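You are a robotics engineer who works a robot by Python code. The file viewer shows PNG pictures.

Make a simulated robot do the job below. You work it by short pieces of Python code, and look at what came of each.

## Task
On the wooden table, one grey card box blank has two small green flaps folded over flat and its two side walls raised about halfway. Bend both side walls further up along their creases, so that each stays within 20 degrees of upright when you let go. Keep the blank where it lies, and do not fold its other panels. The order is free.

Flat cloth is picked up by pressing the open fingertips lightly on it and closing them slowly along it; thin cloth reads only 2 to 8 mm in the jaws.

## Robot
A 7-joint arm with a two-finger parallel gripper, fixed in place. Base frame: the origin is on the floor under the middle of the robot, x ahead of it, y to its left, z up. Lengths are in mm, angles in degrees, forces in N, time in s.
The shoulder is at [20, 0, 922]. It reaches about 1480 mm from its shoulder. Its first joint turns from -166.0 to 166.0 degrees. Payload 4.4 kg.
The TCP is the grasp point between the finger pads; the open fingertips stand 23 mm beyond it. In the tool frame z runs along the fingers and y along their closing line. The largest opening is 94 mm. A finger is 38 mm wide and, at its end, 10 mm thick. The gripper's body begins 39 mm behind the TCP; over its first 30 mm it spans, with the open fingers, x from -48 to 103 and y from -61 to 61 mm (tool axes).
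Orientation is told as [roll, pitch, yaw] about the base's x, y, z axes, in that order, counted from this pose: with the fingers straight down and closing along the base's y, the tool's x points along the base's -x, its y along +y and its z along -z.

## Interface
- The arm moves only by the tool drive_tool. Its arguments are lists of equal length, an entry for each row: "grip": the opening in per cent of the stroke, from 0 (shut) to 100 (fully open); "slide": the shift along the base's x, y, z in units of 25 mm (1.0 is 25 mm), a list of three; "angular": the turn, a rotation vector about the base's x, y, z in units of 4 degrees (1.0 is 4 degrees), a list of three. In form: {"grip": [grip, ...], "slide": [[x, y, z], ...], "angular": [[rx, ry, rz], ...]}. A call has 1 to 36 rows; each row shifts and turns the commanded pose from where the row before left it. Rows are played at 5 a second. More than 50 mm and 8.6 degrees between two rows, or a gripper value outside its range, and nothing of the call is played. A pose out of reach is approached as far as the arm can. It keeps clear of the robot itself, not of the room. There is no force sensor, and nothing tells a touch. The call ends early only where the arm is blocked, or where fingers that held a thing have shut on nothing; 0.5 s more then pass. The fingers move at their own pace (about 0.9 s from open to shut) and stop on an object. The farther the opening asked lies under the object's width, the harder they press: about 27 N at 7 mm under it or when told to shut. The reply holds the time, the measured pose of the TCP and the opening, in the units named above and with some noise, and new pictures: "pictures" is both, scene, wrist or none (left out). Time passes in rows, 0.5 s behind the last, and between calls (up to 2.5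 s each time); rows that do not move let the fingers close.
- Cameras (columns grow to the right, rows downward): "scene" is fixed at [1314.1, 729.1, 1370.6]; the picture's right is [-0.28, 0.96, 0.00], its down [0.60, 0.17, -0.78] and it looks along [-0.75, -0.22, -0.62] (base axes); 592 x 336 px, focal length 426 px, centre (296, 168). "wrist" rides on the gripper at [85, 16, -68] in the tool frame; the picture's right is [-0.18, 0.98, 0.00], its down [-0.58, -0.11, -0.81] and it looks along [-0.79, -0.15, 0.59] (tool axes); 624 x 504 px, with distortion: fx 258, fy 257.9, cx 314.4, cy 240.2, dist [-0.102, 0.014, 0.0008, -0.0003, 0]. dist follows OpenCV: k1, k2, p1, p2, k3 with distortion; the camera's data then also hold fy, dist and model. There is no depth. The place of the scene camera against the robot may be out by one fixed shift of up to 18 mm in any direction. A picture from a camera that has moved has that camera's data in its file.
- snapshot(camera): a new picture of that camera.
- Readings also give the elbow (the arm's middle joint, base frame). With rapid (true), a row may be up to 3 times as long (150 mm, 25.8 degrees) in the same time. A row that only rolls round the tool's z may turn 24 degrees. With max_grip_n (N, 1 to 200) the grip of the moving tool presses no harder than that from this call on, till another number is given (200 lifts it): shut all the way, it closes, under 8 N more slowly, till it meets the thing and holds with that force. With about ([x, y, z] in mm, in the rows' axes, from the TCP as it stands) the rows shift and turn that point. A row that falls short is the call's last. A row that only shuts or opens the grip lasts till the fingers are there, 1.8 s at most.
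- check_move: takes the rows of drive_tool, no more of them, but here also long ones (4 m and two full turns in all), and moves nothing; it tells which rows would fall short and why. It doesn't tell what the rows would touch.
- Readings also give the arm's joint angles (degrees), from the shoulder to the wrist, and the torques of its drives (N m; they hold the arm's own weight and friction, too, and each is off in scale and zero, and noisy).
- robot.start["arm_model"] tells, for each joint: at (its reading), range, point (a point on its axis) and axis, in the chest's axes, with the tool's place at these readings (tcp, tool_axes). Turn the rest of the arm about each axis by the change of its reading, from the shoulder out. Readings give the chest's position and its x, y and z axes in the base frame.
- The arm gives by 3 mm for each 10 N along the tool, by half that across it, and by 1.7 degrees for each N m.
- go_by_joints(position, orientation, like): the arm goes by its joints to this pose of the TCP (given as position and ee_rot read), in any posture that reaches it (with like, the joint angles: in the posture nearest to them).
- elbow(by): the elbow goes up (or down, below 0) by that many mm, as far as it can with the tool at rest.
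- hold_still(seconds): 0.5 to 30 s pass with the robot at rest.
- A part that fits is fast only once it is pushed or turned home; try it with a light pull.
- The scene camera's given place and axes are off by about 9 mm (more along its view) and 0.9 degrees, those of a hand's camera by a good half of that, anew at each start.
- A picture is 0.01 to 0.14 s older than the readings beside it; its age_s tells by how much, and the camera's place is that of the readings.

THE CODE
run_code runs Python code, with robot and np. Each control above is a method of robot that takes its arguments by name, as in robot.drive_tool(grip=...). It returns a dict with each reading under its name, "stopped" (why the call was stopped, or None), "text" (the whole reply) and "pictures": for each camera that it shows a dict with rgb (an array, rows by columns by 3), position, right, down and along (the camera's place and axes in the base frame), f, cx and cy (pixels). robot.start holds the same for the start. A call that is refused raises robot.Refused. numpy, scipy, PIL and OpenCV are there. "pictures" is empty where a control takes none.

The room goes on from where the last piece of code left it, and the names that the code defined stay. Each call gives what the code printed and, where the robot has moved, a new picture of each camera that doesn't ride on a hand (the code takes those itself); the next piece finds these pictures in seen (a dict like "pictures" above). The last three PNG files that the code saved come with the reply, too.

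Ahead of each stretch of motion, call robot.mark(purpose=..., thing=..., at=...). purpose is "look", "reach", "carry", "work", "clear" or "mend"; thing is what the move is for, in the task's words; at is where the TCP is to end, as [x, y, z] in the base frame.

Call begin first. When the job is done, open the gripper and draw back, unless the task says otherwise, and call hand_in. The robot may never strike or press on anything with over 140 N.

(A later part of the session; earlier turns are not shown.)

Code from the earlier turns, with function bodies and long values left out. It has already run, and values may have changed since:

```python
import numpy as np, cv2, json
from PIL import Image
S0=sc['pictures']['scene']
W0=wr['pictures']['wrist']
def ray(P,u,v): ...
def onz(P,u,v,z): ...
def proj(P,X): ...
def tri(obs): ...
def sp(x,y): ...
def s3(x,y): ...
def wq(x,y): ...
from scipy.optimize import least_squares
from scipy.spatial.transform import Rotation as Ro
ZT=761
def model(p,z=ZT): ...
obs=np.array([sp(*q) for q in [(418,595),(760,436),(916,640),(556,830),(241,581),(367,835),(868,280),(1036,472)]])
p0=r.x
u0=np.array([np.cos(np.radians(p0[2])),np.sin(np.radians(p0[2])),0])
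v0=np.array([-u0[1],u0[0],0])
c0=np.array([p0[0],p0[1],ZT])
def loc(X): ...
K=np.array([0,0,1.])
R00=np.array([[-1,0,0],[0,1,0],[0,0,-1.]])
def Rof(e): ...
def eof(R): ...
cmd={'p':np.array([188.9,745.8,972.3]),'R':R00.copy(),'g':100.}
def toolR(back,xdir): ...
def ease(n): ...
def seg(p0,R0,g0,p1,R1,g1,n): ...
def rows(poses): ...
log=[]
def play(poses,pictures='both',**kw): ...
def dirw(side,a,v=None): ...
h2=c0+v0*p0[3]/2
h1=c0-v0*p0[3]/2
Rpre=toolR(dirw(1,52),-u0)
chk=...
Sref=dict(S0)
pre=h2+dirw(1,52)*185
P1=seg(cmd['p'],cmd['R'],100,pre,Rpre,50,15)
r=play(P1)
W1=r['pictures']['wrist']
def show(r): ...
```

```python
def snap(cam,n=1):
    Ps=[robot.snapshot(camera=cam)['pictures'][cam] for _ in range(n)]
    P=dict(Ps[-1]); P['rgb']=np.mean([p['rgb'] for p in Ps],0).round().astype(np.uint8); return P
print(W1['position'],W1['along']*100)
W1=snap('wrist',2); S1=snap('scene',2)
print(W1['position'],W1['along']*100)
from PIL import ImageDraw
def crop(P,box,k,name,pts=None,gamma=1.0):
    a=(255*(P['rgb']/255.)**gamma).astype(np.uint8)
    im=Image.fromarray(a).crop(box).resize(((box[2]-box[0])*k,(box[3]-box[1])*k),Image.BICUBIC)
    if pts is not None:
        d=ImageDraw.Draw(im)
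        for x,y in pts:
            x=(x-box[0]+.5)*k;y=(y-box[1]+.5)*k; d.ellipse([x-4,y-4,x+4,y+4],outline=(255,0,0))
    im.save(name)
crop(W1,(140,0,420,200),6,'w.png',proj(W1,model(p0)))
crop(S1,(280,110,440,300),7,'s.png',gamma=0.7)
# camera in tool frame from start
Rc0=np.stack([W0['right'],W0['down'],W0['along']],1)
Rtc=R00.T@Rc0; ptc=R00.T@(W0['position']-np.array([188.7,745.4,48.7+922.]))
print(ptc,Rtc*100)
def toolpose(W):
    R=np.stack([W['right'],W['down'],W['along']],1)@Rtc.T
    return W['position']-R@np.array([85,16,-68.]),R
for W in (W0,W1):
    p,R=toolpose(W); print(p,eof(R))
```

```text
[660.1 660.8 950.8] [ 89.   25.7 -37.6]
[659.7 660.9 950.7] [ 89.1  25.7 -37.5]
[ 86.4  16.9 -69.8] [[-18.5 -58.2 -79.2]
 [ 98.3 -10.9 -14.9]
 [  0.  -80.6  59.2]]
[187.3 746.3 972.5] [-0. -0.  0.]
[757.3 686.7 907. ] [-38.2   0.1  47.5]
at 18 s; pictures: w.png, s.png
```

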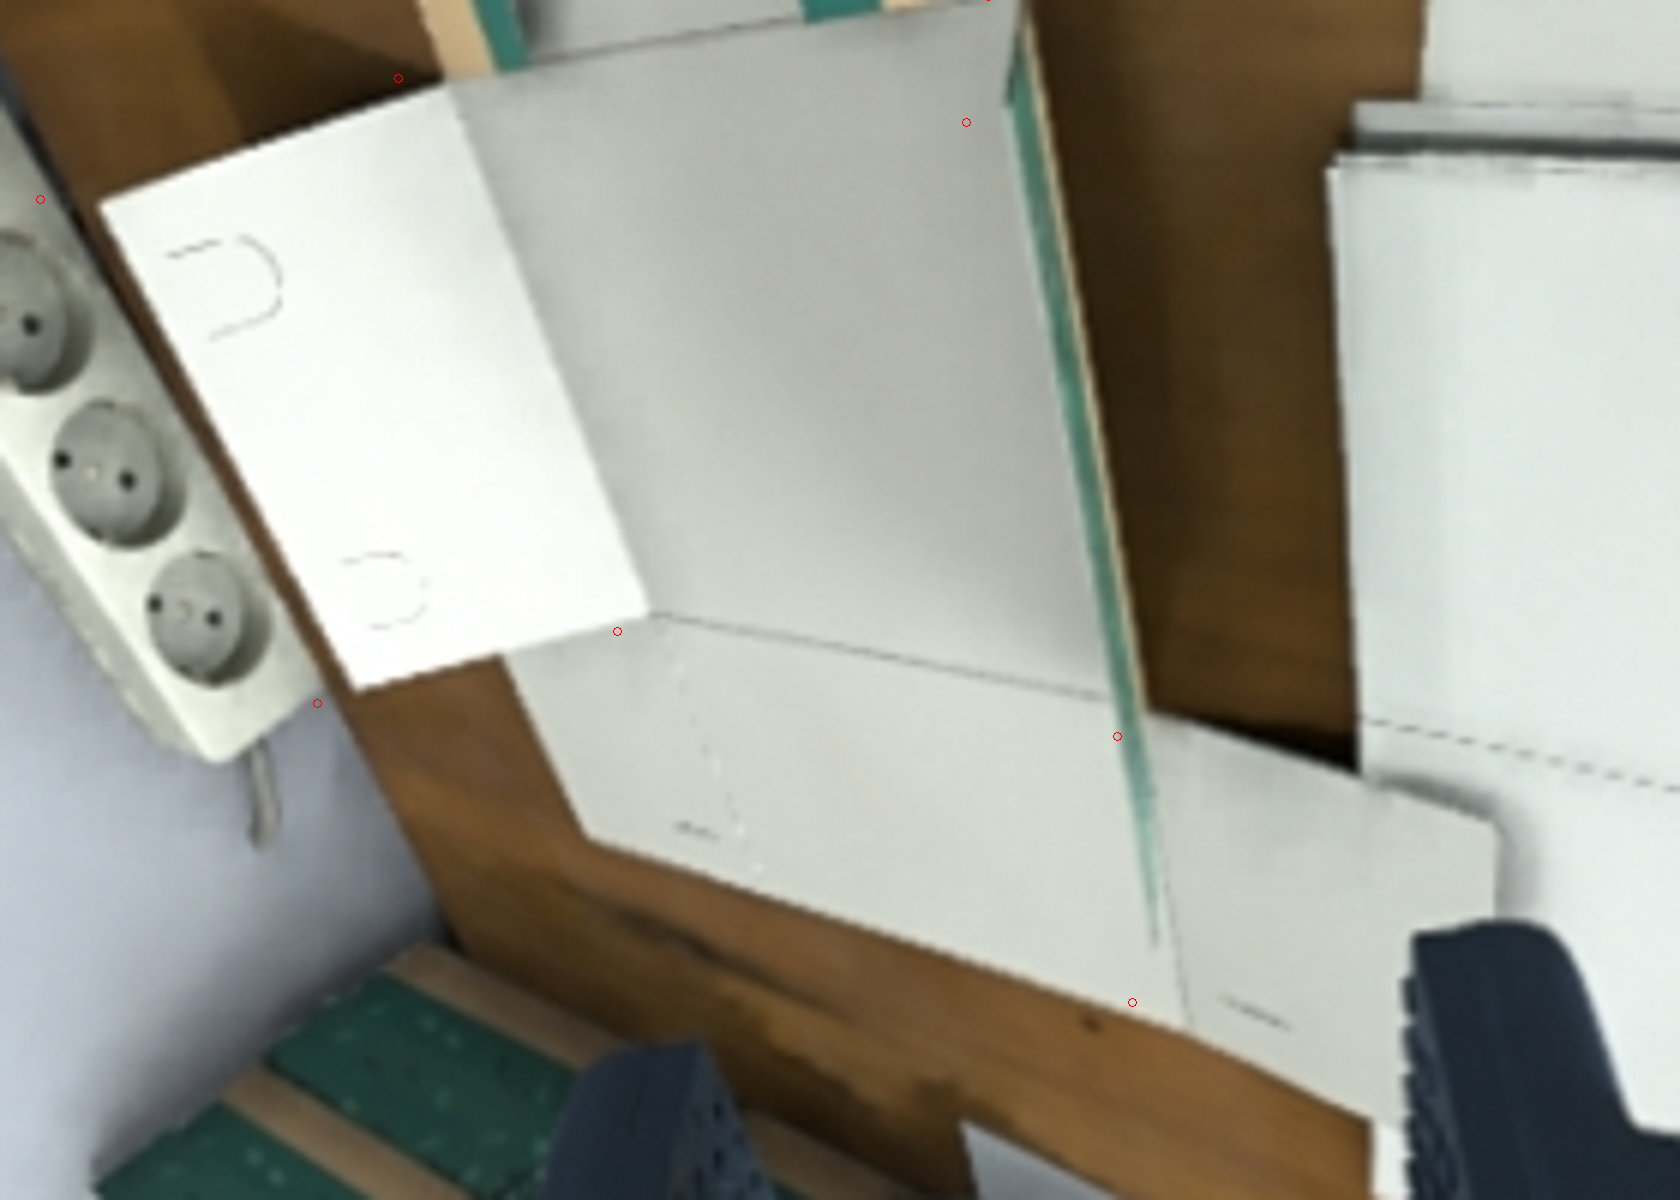

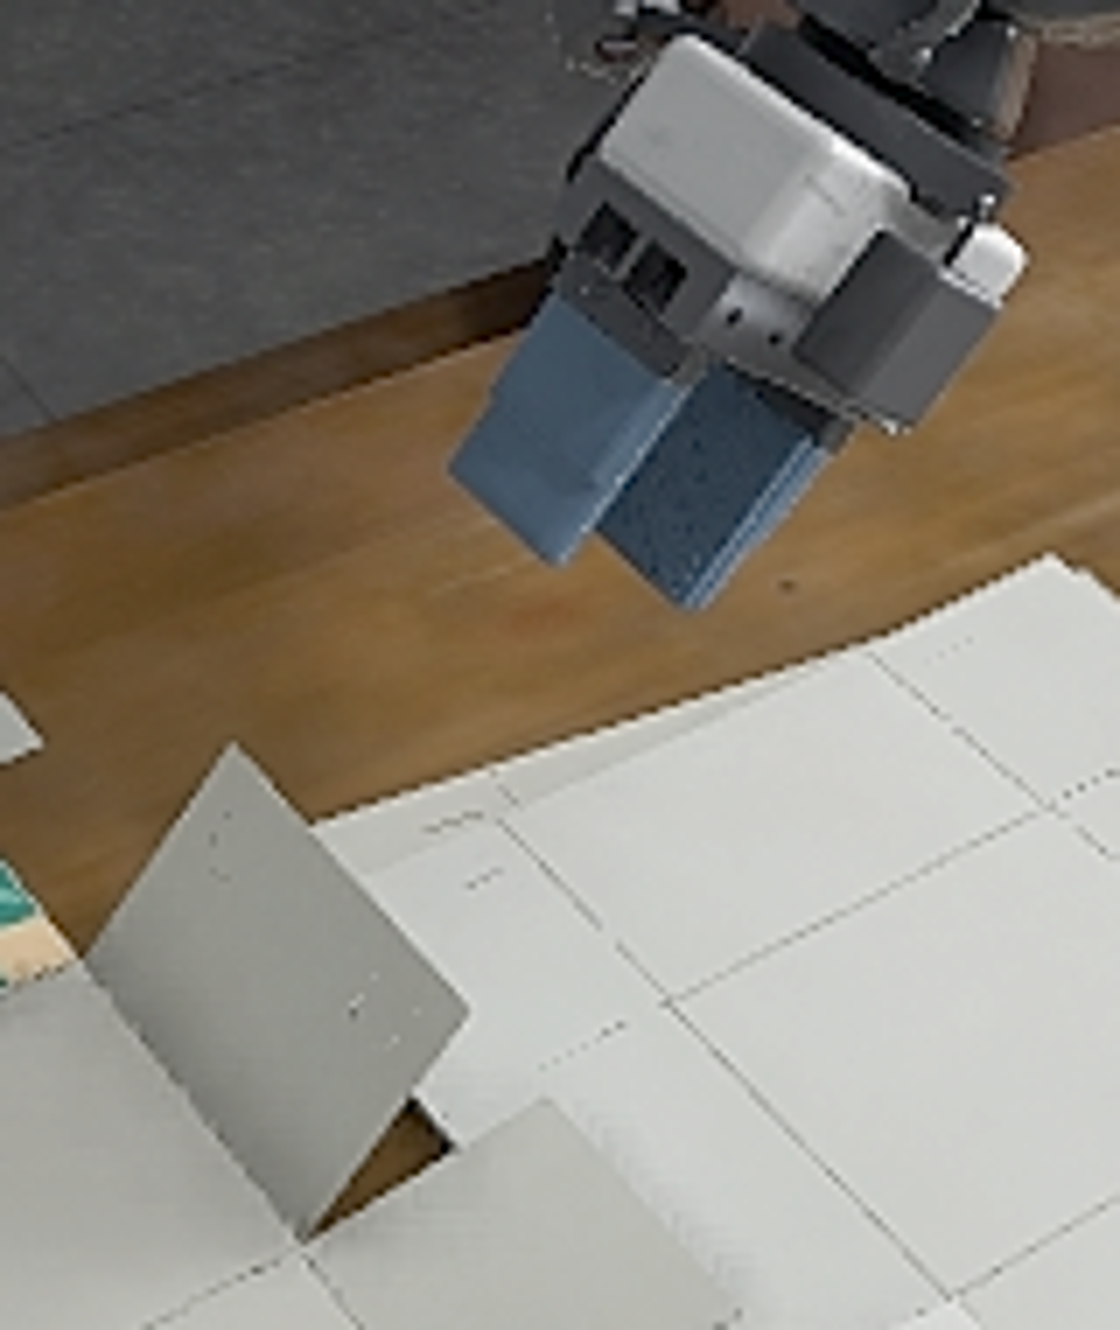

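```python
def cp(box,k): return lambda x,y:(box[0]+x/k-0.5,box[1]+y/k-0.5)
w6=cp((140,0),6); s7=cp((280,110),7); f3=cp((0,0),3); f2=cp((0,0),2)
def corr(P,d):
    R=np.stack([P['right'],P['down'],P['along']],1); Q=dict(P)
    Q['position']=P['position']+R@d[:3]; R=R@Ro.from_rotvec(d[3:],degrees=True).as_matrix()
    Q['right'],Q['down'],Q['along']=R.T; return Q
T0=(np.array([188.9,745.9,972.4]),R00); T1=(np.array([758.3,686.4,908.1]),Rof([-38.2,0.15,47.55]))
mobs=[(S0,i,obs[i]) for i in range(8)]+[(W1,0,w6(447,83)),(W1,3,w6(651,612)),(W1,4,w6(99,205)),(W1,5,w6(357,691)),(W1,6,w6(1005,100)),(W1,7,w6(1156,955)),(W1,2,w6(1146,706))]
free=[[(S0,f3(*a)),(W0,wq(*b))] for a,b in [((1256,427),(1058,474)),((1530,411),(380,752)),((1504,414),(452,729)),((1178,581),(1117,198)),((1420,625),(803,230))]]
ntab=len(free)
free+=[[(S0,s7(547,1096)),(W1,w6(1497,824))],[(S0,s7(668,1002)),(W1,f3(1343,414))],[(S0,s7(950,1298)),(W1,f3(1292,670))],[(S0,f3(1416,785)),(W1,f3(1698,841))],[(S0,sp(1043,808)),(W1,w6(1190,1035))],[(S0,f3(1012,1004)),(W1,w6(1091,1023))]]
free.pop(ntab+2)
tobs=[(W1,T1,(19,-24,23),f3(770,521)),(W1,T1,(-19,-24,23),f3(846,675)),(W1,T1,(19,24,23),f3(1127,466)),
(W0,T0,(19,-47,23),f2(417,363)),(W0,T0,(-19,-47,23),f2(484,463)),(W0,T0,(19,47,23),f2(868,297)),(W0,T0,(-19,47,23),f2(845,420)),
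(S0,T1,(-19,24,23),s7(680,606)),(S0,T1,(19,-31,22.5),s7(447,468)),(S0,T1,(-19,-30,23),s7(556,568)),(S0,T0,(-19,51,23),f3(1352,111)),(S0,T0,(-19,-51,23),f3(1224,98))]
def solve():
    X0=np.concatenate([tri([(P,*q) for P,q in f])[0] for f in free])
    def res(x):
        ds,dw,p,z=x[:6],x[6:12],x[12:20],x[20]; X=x[21:].reshape(-1,3)
        C=lambda P:corr(P,dw if 'dist' in P else ds)
        M=model(p,z);o=[ds[:3]/12,ds[3:]/0.9,dw[:3]/4,dw[3:]/0.5]
        for P,i,q in mobs:o.append((proj(C(P),M[i])[0]-q)/(0.8 if 'dist' in P else 0.4))
        for f,Y in zip(free,X):
            for P,q in f:o.append((proj(C(P),Y)[0]-q)/(0.8 if 'dist' in P else 0.5))
        o.append((X[:ntab,2]-(z-1))/1.0)
        for P,T,t,q in tobs:o.append((proj(C(P),T[0]+T[1]@np.array(t))[0]-q)/(2.0 if 'dist' in P else 0.7))
        return np.concatenate(o)
    r=least_squares(res,np.concatenate([np.zeros(12),p0,[ZT],X0]),loss='soft_l1')
    sd=np.sqrt(np.diag(np.linalg.inv(r.jac.T@r.jac)))
    print('ds',r.x[:6],'dw',r.x[6:12],'\np',r.x[12:21],'\nsd',sd[12:21]);print(r.fun);print(r.x[21:].reshape(-1,3))
    return r.x
xs=solve()
```

```text
ds [-10.    2.9   4.8  -0.8   0.1  -0.7] dw [-3.1 -0.5  5.8  0.2 -0.4 -0.2] 
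p [899.6 560.6  48.1 137.4 103.3  74.1  39.7  52.3 750.8] 
sd [1.8 1.4 0.2 1.4 0.9 0.8 0.6 0.6 1.5]
[-0.8  0.2  0.4 -0.9  0.1 -0.7 -0.8 -0.1  1.4  0.5 -0.7 -0.4  0.5  0.2
 -0.3  0.3  0.1 -1.  -0.8 -0.  -0.2  0.3  0.5 -0.1 -0.6  0.3  1.   0.1
  0.2 -0.3  0.4  0.5 -0.5 -0.6 -0.2 -0.3 -0.3  0.3  0.4  0.1 -0.2 -0.2
  0.2 -0.  -0.2  0.1 -0.1  0.6 -0.  -0.3  0.3 -0.5 -0.2  0.1 -0.5 -0.2
  1.3  0.1  0.4 -0.1 -0.8 -0.1 -0.1 -0.   0.1  0.1  0.6 -0.  -0.2 -0.3
 -0.3  0.2  0.1  0.2  0.1  0.  -0.1 -0.1 -0.6 -0.1  0.5  0.6 -0.1  0.6
 -0.4 -0.2 -0.  -0.  -1.   0.2  1.5 -1.6 -0.8  1.3 -0.2  1.4  0.9 -0.
 -0.4 -0.4  1.3 -0.5  0.2  1.1  0.1 -0.8 -0.8 -1.2  0.4  0.9 -0.3]
[[397.8 771.  749.7]
 [307.3 991.1 750.4]
 [314.4 970.7 749.5]
 [607.7 730.2 749.6]
 [603.7 896.  749.8]
 [829.4 694.3 760.3]
 [786.5 719.6 756.1]
 [756.6 887.6 757.1]
 [933.5 698.7 751.4]
 [960.  685.7 750.4]]
at 18 s; pictures: none, as the robot has not moved
```

```python
def setgeom(x):
    global ds,dw,pp,ZT,u0,v0,c0,h1,h2,p0
    ds,dw,pp,ZT=x[:6],x[6:12],x[12:20].copy(),x[20]; p0=pp
    u0=np.array([np.cos(np.radians(pp[2])),np.sin(np.radians(pp[2])),0]); v0=np.array([-u0[1],u0[0],0]); c0=np.array([pp[0],pp[1],ZT])
    h2=c0+v0*pp[3]/2; h1=c0-v0*pp[3]/2
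setgeom(xs)
def C(P): return corr(P,dw if 'dist' in P else ds)
for q in [(278,745),(330,1005)]: print('edge',loc(onz(C(S0),*f3(*q),750)))
for q in [(410,0),(650,472)]: print('edge w',loc(onz(C(W1),*f3(*q),750)))
for q in [(222,325),(315,725)]: print('floor',loc(onz(C(S0),*f3(*q),0)))
RG=68
Rg=toolR(dirw(1,52.3),-u0)
off=T1[0]-cmd['p']; print('offset',off)
mid=h2+dirw(1,52.3)*120; G=h2+dirw(1,52.3)*RG
ps=[]
pa,Ra=cmd['p'].copy(),cmd['R'].copy(); lat=pa-(h2+dirw(1,52.3)*((pa-h2)@dirw(1,52.3))); ra=(pa-h2)@dirw(1,52.3)
rv=Ro.from_matrix(Rg@Ra.T).as_rotvec()
for t in ease(8):
    s_=min(1,t/0.6)
    ps.append((h2+dirw(1,52.3)*(ra+(RG-ra)*t)+lat*(1-s_),Ro.from_rotvec(rv*s_).as_matrix()@Ra,50-20*t))
robot.mark(purpose='reach',thing='first side wall of the box blank',at=G.round().tolist())
r=play(ps); show(r)
```

```text
edge [-240.  -247.5   -0.8]
edge [ -47.4 -260.4   -0.8]
edge w [ -87.1 -246.9   -0.8]
edge w [ 197.5 -270.    -0.8]
floor [-2215.5  -170.1  -750.8]
floor [-1025.6  -250.1  -750.8]
offset [ 2.7 -1.   1.3]
stopped None pos [816.7, 633.5, 803.3] cmd [817.5 634.3 804.6] rot [-37.8, 0.1, 48.3] cmd [-37.7   0.   48.1] gap 27.9
q [-44.6, 46.3, 1.3, 87.0, -48.6, 54.4, 29.0] tau [3.68, -98.18, -58.53, -28.21, -0.8, 0.22, 0.09] elbow [395.6, 367.2, 1349.8]
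at 20 s; pictures: scene, w.png, s.png
```

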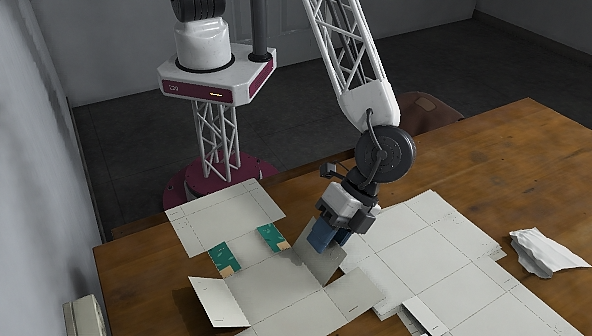

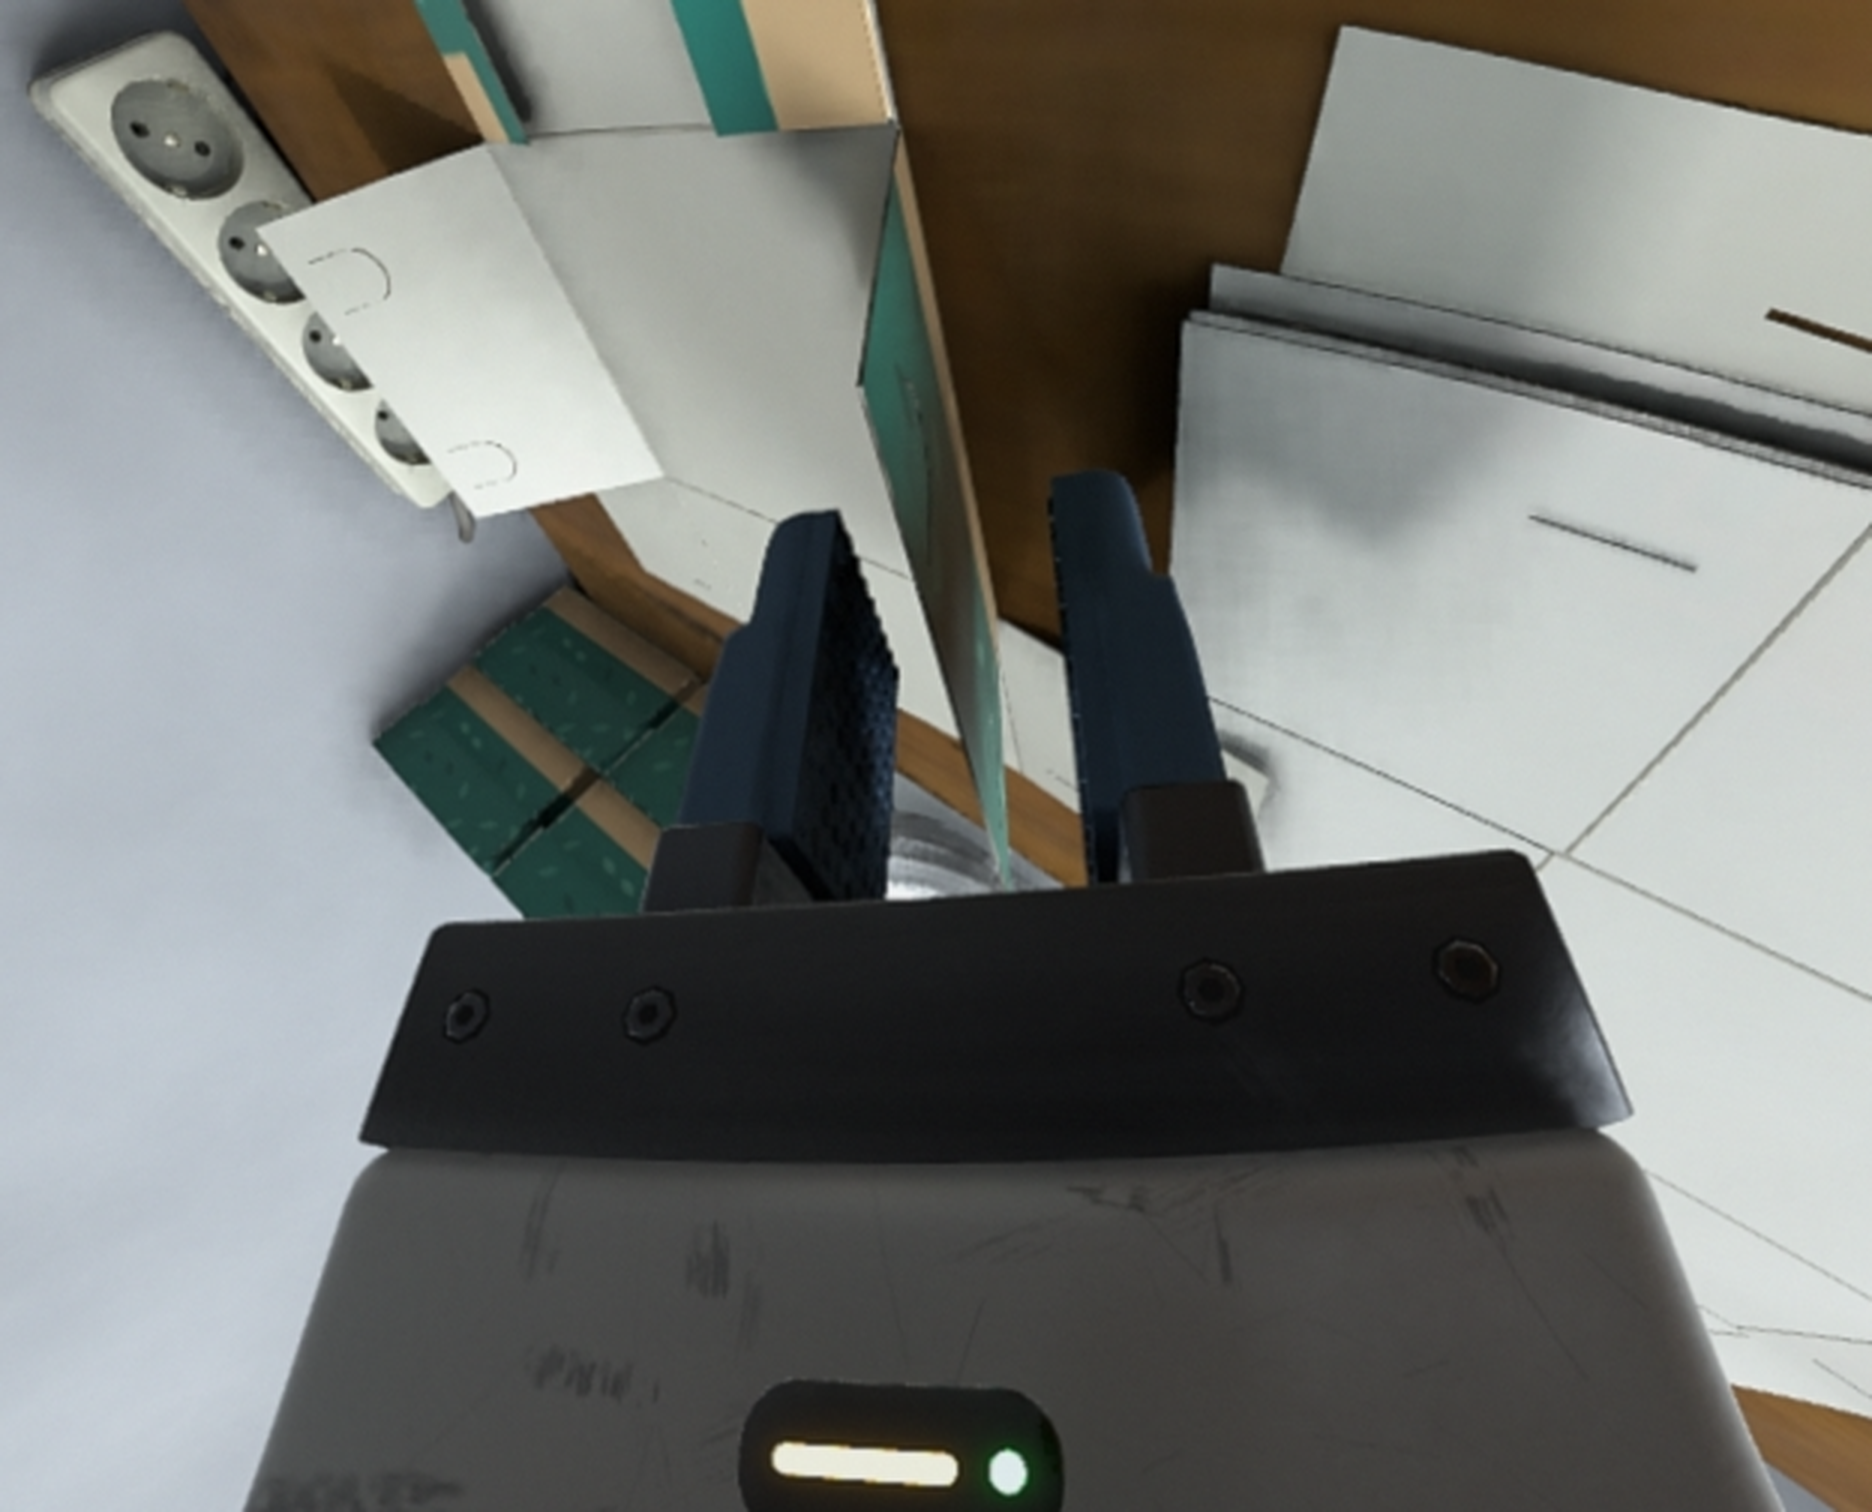

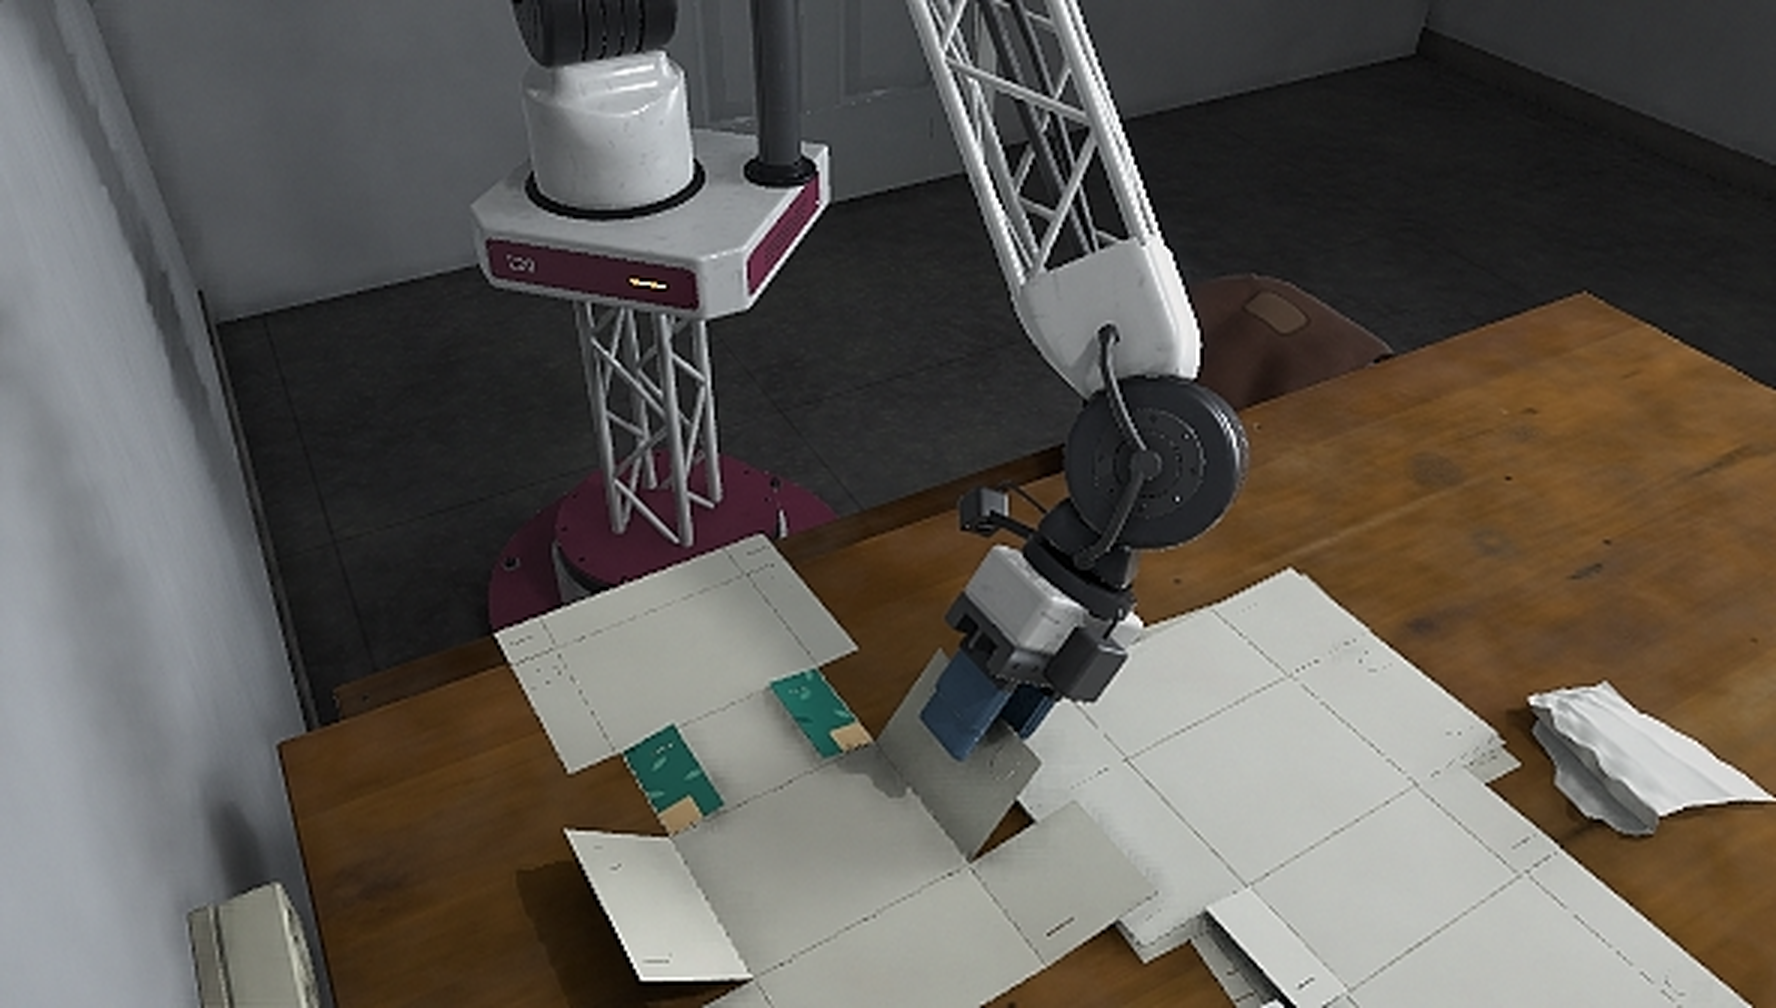

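```python
W2=r['pictures']['wrist'];S2=r['pictures']['scene'];T2=(np.array(r['position']),Rof(r['ee_rot']))
mobs+=[(W2,0,f3(485,145)),(W2,1,f3(898,124)),(W2,3,f3(666,476)),(W2,4,f3(257,229)),(W2,5,f3(477,518)),(W2,6,f3(860,385)),(W2,2,f3(998,617))]
free+=[[(W1,f3(360,66)),(W2,f3(171,140))],[(W1,f3(416,157)),(W2,f3(261,250))],[(W1,f3(550,424)),(W2,f3(467,542))],[(W1,f3(466,597)),(W2,f3(373,741))],[(W1,f3(1406,97)),(W2,f3(1565,855)),(S0,s7(497,818))],[(W1,f3(266,34)),(W2,f3(28,90)),(S0,f3(189,912))]]
tobs+=[(W2,T2,(19,-14,23),f3(837,510)),(W2,T2,(-19,-14,23),f3(899,675)),(W2,T2,(19,14,23),f3(1051,478))]
xs=solve(); setgeom(xs)
for X in xs[21:].reshape(-1,3)[-6:]: print(loc(X))
print('crease in tool',T2[1].T@(h2-T2[0]))
```

```text
ds [-8.8  4.3  5.2 -0.7  0.  -0.5] dw [-2.4 -0.9  6.5  0.3 -0.5 -0.3] 
p [898.9 560.   48.  137.4 103.3  73.9  39.5  52.  750.7] 
sd [1.3 0.6 0.2 1.  0.6 0.6 0.5 0.3 0.8]
[ -0.7   0.4   0.4  -0.7   0.   -0.6  -0.6  -0.2   1.6   0.7  -1.   -0.6
   0.6   0.4  -0.1   0.5   0.2  -0.9  -1.   -0.1  -0.2   0.5   0.1  -0.1
  -0.4   0.6   1.    0.2   0.   -0.9   0.3   0.3  -0.5  -1.1  -0.1  -0.6
  -0.2  -1.1   0.7  -0.1  -0.2  -0.3   0.7  -0.4   0.6   1.3  -0.    1.
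  -0.5   0.1   0.6   0.7  -0.2   0.1  -0.4  -0.5   0.4  -0.1  -0.3   0.2
  -0.3   0.5   0.2  -0.1   0.1  -0.6  -0.    0.3  -0.4  -0.4   1.2   0.5
   0.4  -0.3  -0.6   0.5  -0.1  -0.    0.1   0.1   0.5  -0.   -0.2  -0.3
  -0.7   0.5   0.2   0.6   0.    0.   -0.   -0.   -0.7  -0.1   0.6   0.7
  -0.3  -0.9   0.3   0.5  -0.4  -0.6   0.3   0.4   0.1   0.1  -0.1  -0.1
  -0.7  -0.3   0.5   0.2 -70.   55.5   0.5  -0.7   0.8 -16.   -1.6  -2.4
   0.7   0.7   0.   -0.1  -0.2   0.4  -0.6  -0.5  -0.5  -0.7  -0.5  -0.3
   2.1  -1.9  -0.3   0.6   0.3   0.9   1.4  -0.1  -0.   -0.4   1.9  -0.3
   0.3   1.2   0.2  -0.7  -0.7  -1.2   0.5   0.9   0.    1.1  -1.4   1.2
  -0.   -1.   -1.4]
[[ 396.6  770.5  749.5]
 [ 306.7  990.1  750.1]
 [ 313.7  969.7  749.1]
 [ 606.4  729.5  749.2]
 [ 602.8  895.3  749.2]
 [ 829.   693.7  760.4]
 [ 786.4  718.9  756.3]
 [ 757.   886.3  756.9]
 [ 933.1  698.   751.2]
 [ 959.5  685.1  750.3]
 [1058.4  319.7  776.6]
 [1092.9  349.3  773.9]
 [1238.6  456.   777.7]
 [1288.4  500.1  898.9]
 [ 756.3  664.4  799.3]
 [1059.2  283.6  801. ]]
[ -71.8 -279.3   25.9]
[ -26.8 -285.1   23.1]
[ 150.  -321.9   27. ]
[ 216.1 -329.5  148.2]
[-17.9 175.9  48.6]
[ -98.1 -304.1   50.3]
crease in tool [-0.3 -0.6 67. ]
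at 20 s; pictures: none, as the robot has not moved
```

```python
free.pop(-2)
import io,contextlib
with contextlib.redirect_stdout(io.StringIO()): xs=solve()
setgeom(xs); print(xs[12:21],'crease in tool',T2[1].T@(h2-T2[0]))
RG=float((cmd['p']-h2)@dirw(1,52.2)); print(RG, cmd['p']-(h2+dirw(1,52.2)*RG))
RG=67.3
def arc(h,side,a0,a1,n,rad,g):
    return [(h+dirw(side,a0+(a1-a0)*t)*rad,toolR(dirw(side,a0+(a1-a0)*t),-u0),g) for t in ease(n)]
ps=[(cmd['p'],cmd['R'],0)]+arc(h2,1,52.2,120,15,RG,0)
robot.mark(purpose='work',thing='first side wall of the box blank',at=ps[-1][0].round().tolist())
r=play(ps,max_grip_n=10); show(r)
```

```text
[899.1 559.8  47.9 137.6 103.4  74.1  39.5  52.2 750.4] crease in tool [-0.3 -0.6 67.4]
68.39848134581267 [0.6 0.3 0.2]
stopped None pos [872.9, 584.3, 809.4] cmd [873.  583.3 808.7] rot [29.9, 0.1, 47.9] cmd [30.   0.  47.9] gap 0.3
q [-29.7, 49.7, -0.3, 80.3, 31.7, 64.3, -35.7] tau [1.88, -100.37, -58.29, -26.79, 0.31, -0.39, 0.15] elbow [491.2, 271.8, 1324.7]
at 25 s; pictures: scene, w.png, s.png
```

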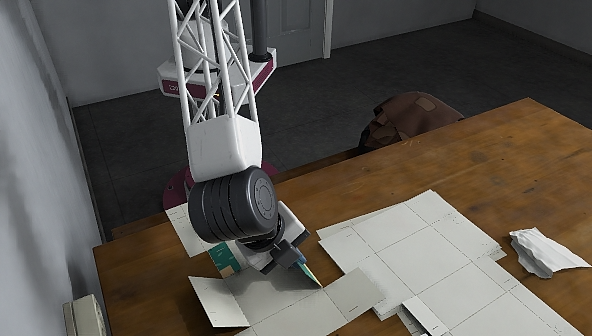

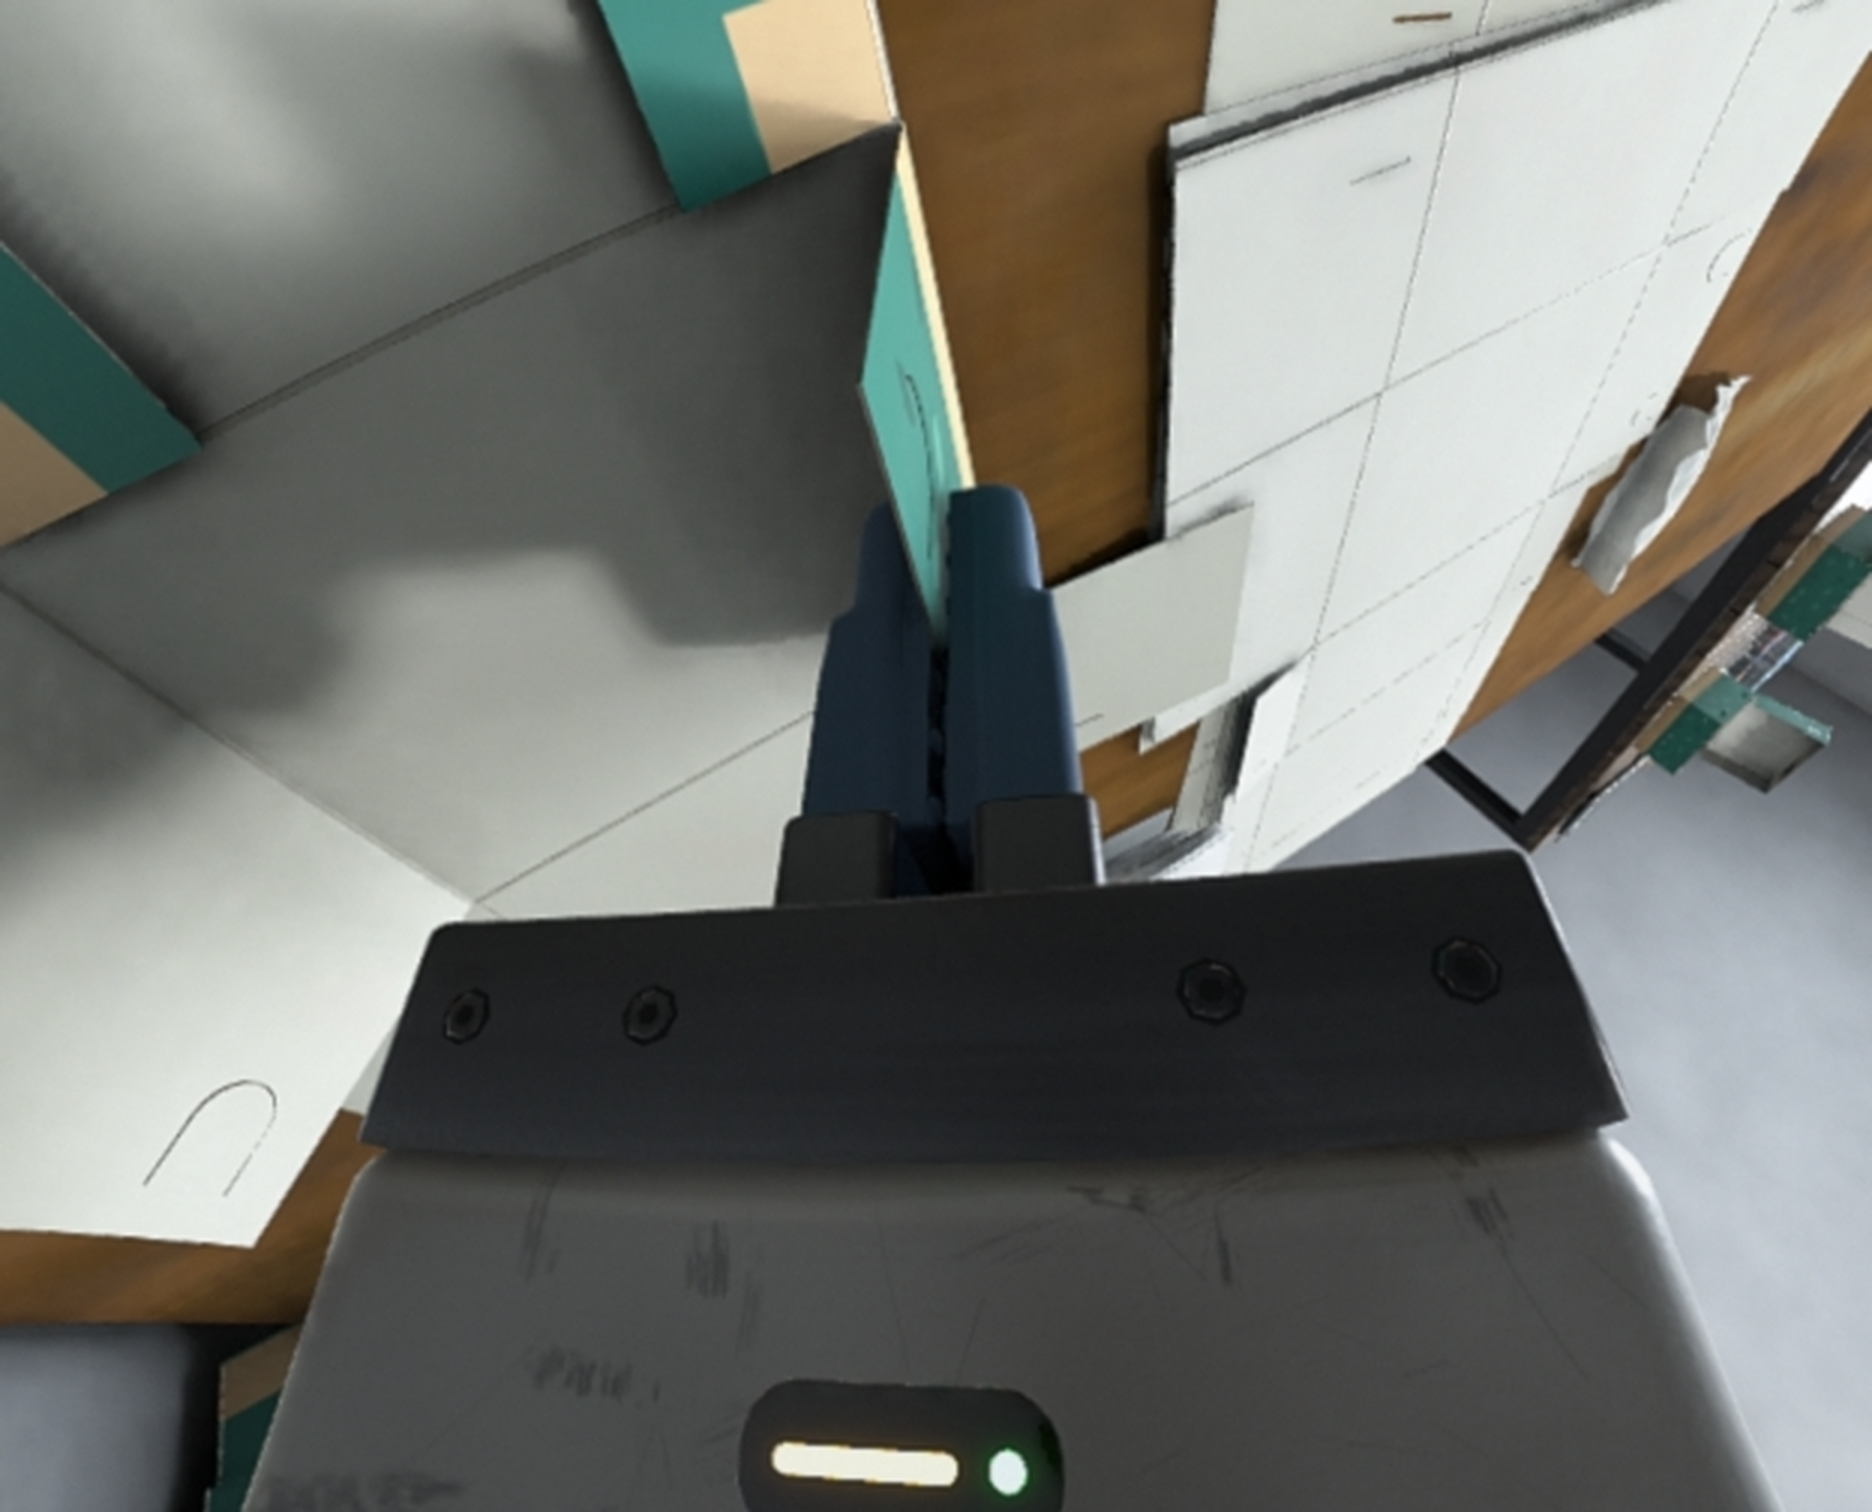

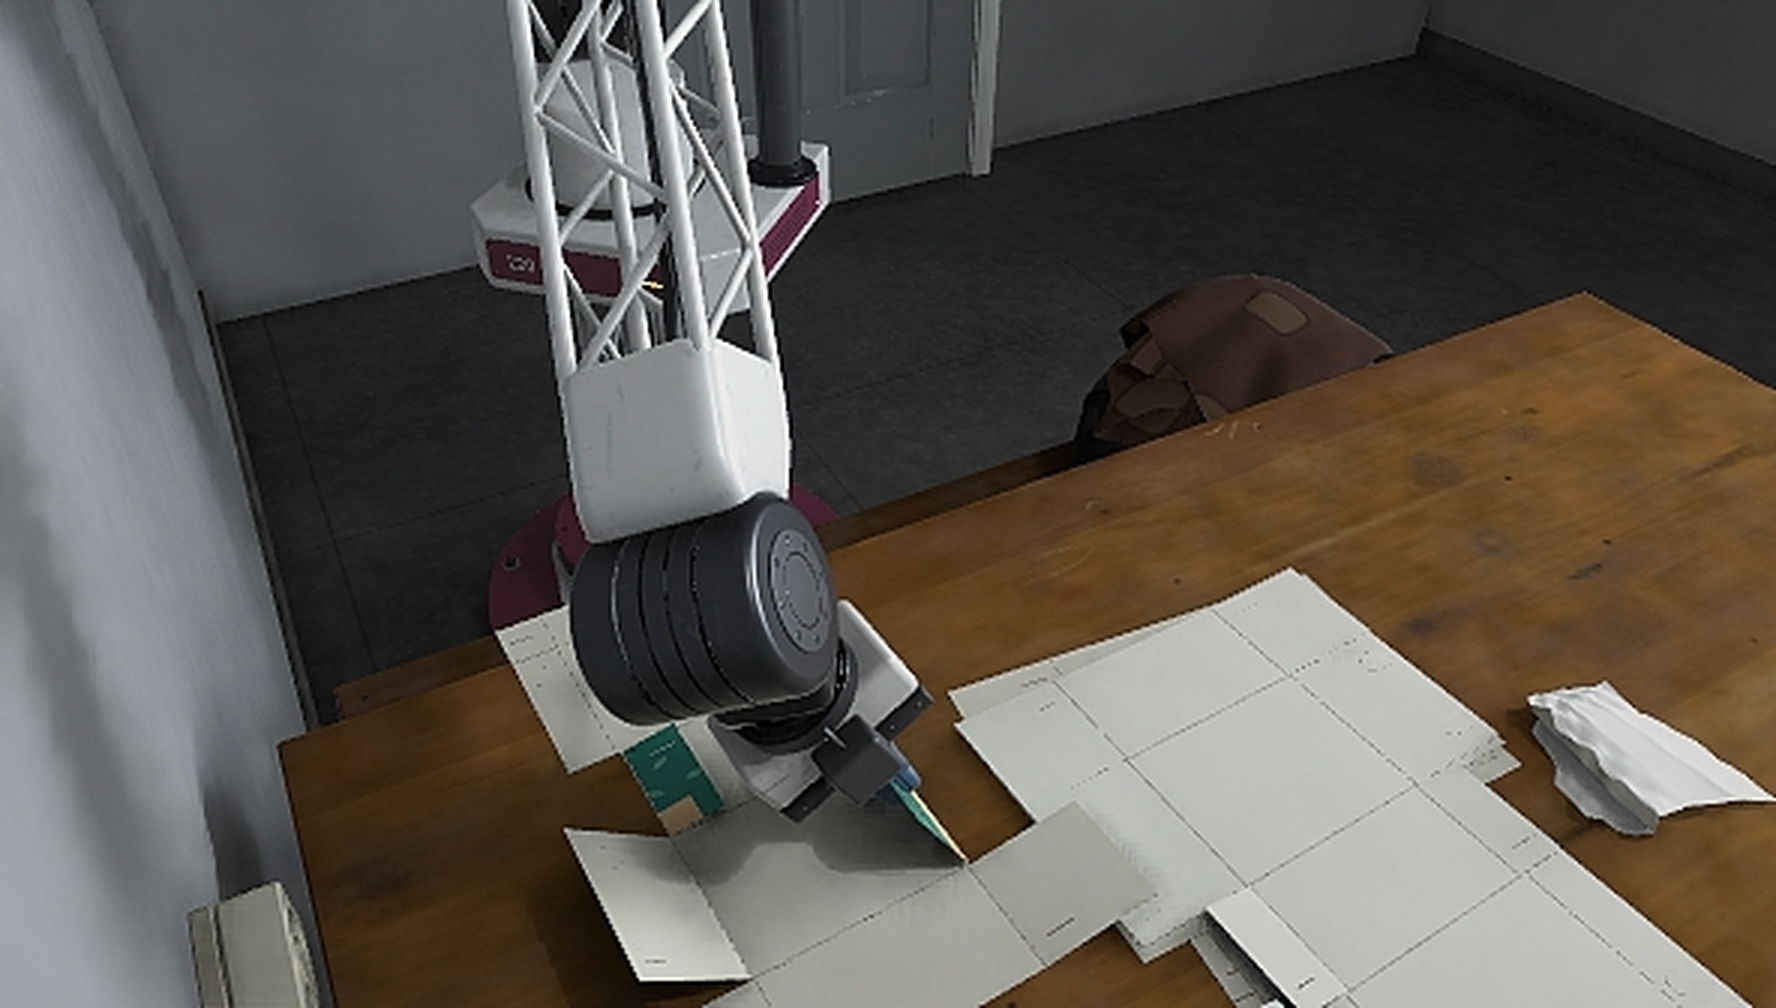

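```python
W3=r['pictures']['wrist'];S3=r['pictures']['scene'];T3=(np.array(r['position']),Rof(r['ee_rot']))
ps=arc(h2,1,120,92,7,RG,0); ps.append((ps[-1][0],ps[-1][1],50))
robot.mark(purpose='work',thing='first side wall of the box blank',at=ps[-1][0].round().tolist())
r=play(ps); show(r)
W4=r['pictures']['wrist'];S4=r['pictures']['scene'];T4=(np.array(r['position']),Rof(r['ee_rot']))
for a in range(70,112,5): print(a,(proj(C(W4),h2-u0*pp[4]/2+dirw(1,a)*pp[5])[0]+.5)*3)
```

```text
stopped None pos [849.7, 603.6, 816.7] cmd [849.8 604.3 817.7] rot [1.9, -0.1, 47.8] cmd [ 2.   0.  47.9] gap 46.8
q [-35.7, 45.6, 0.5, 84.0, 2.5, 50.3, -13.7] tau [4.01, -99.47, -59.57, -29.56, 0.25, -0.16, -0.03] elbow [438.9, 304.2, 1357.6]
70 [1217.5  292.7]
75 [1143.8  316.8]
80 [1064.5  339.4]
85 [982.2 360. ]
90 [899.7 377.8]
95 [819.7 392.3]
100 [744.5 403.1]
105 [676.  410.2]
110 [615.4 413.4]
at 27 s; pictures: scene, w.png, s.png
```

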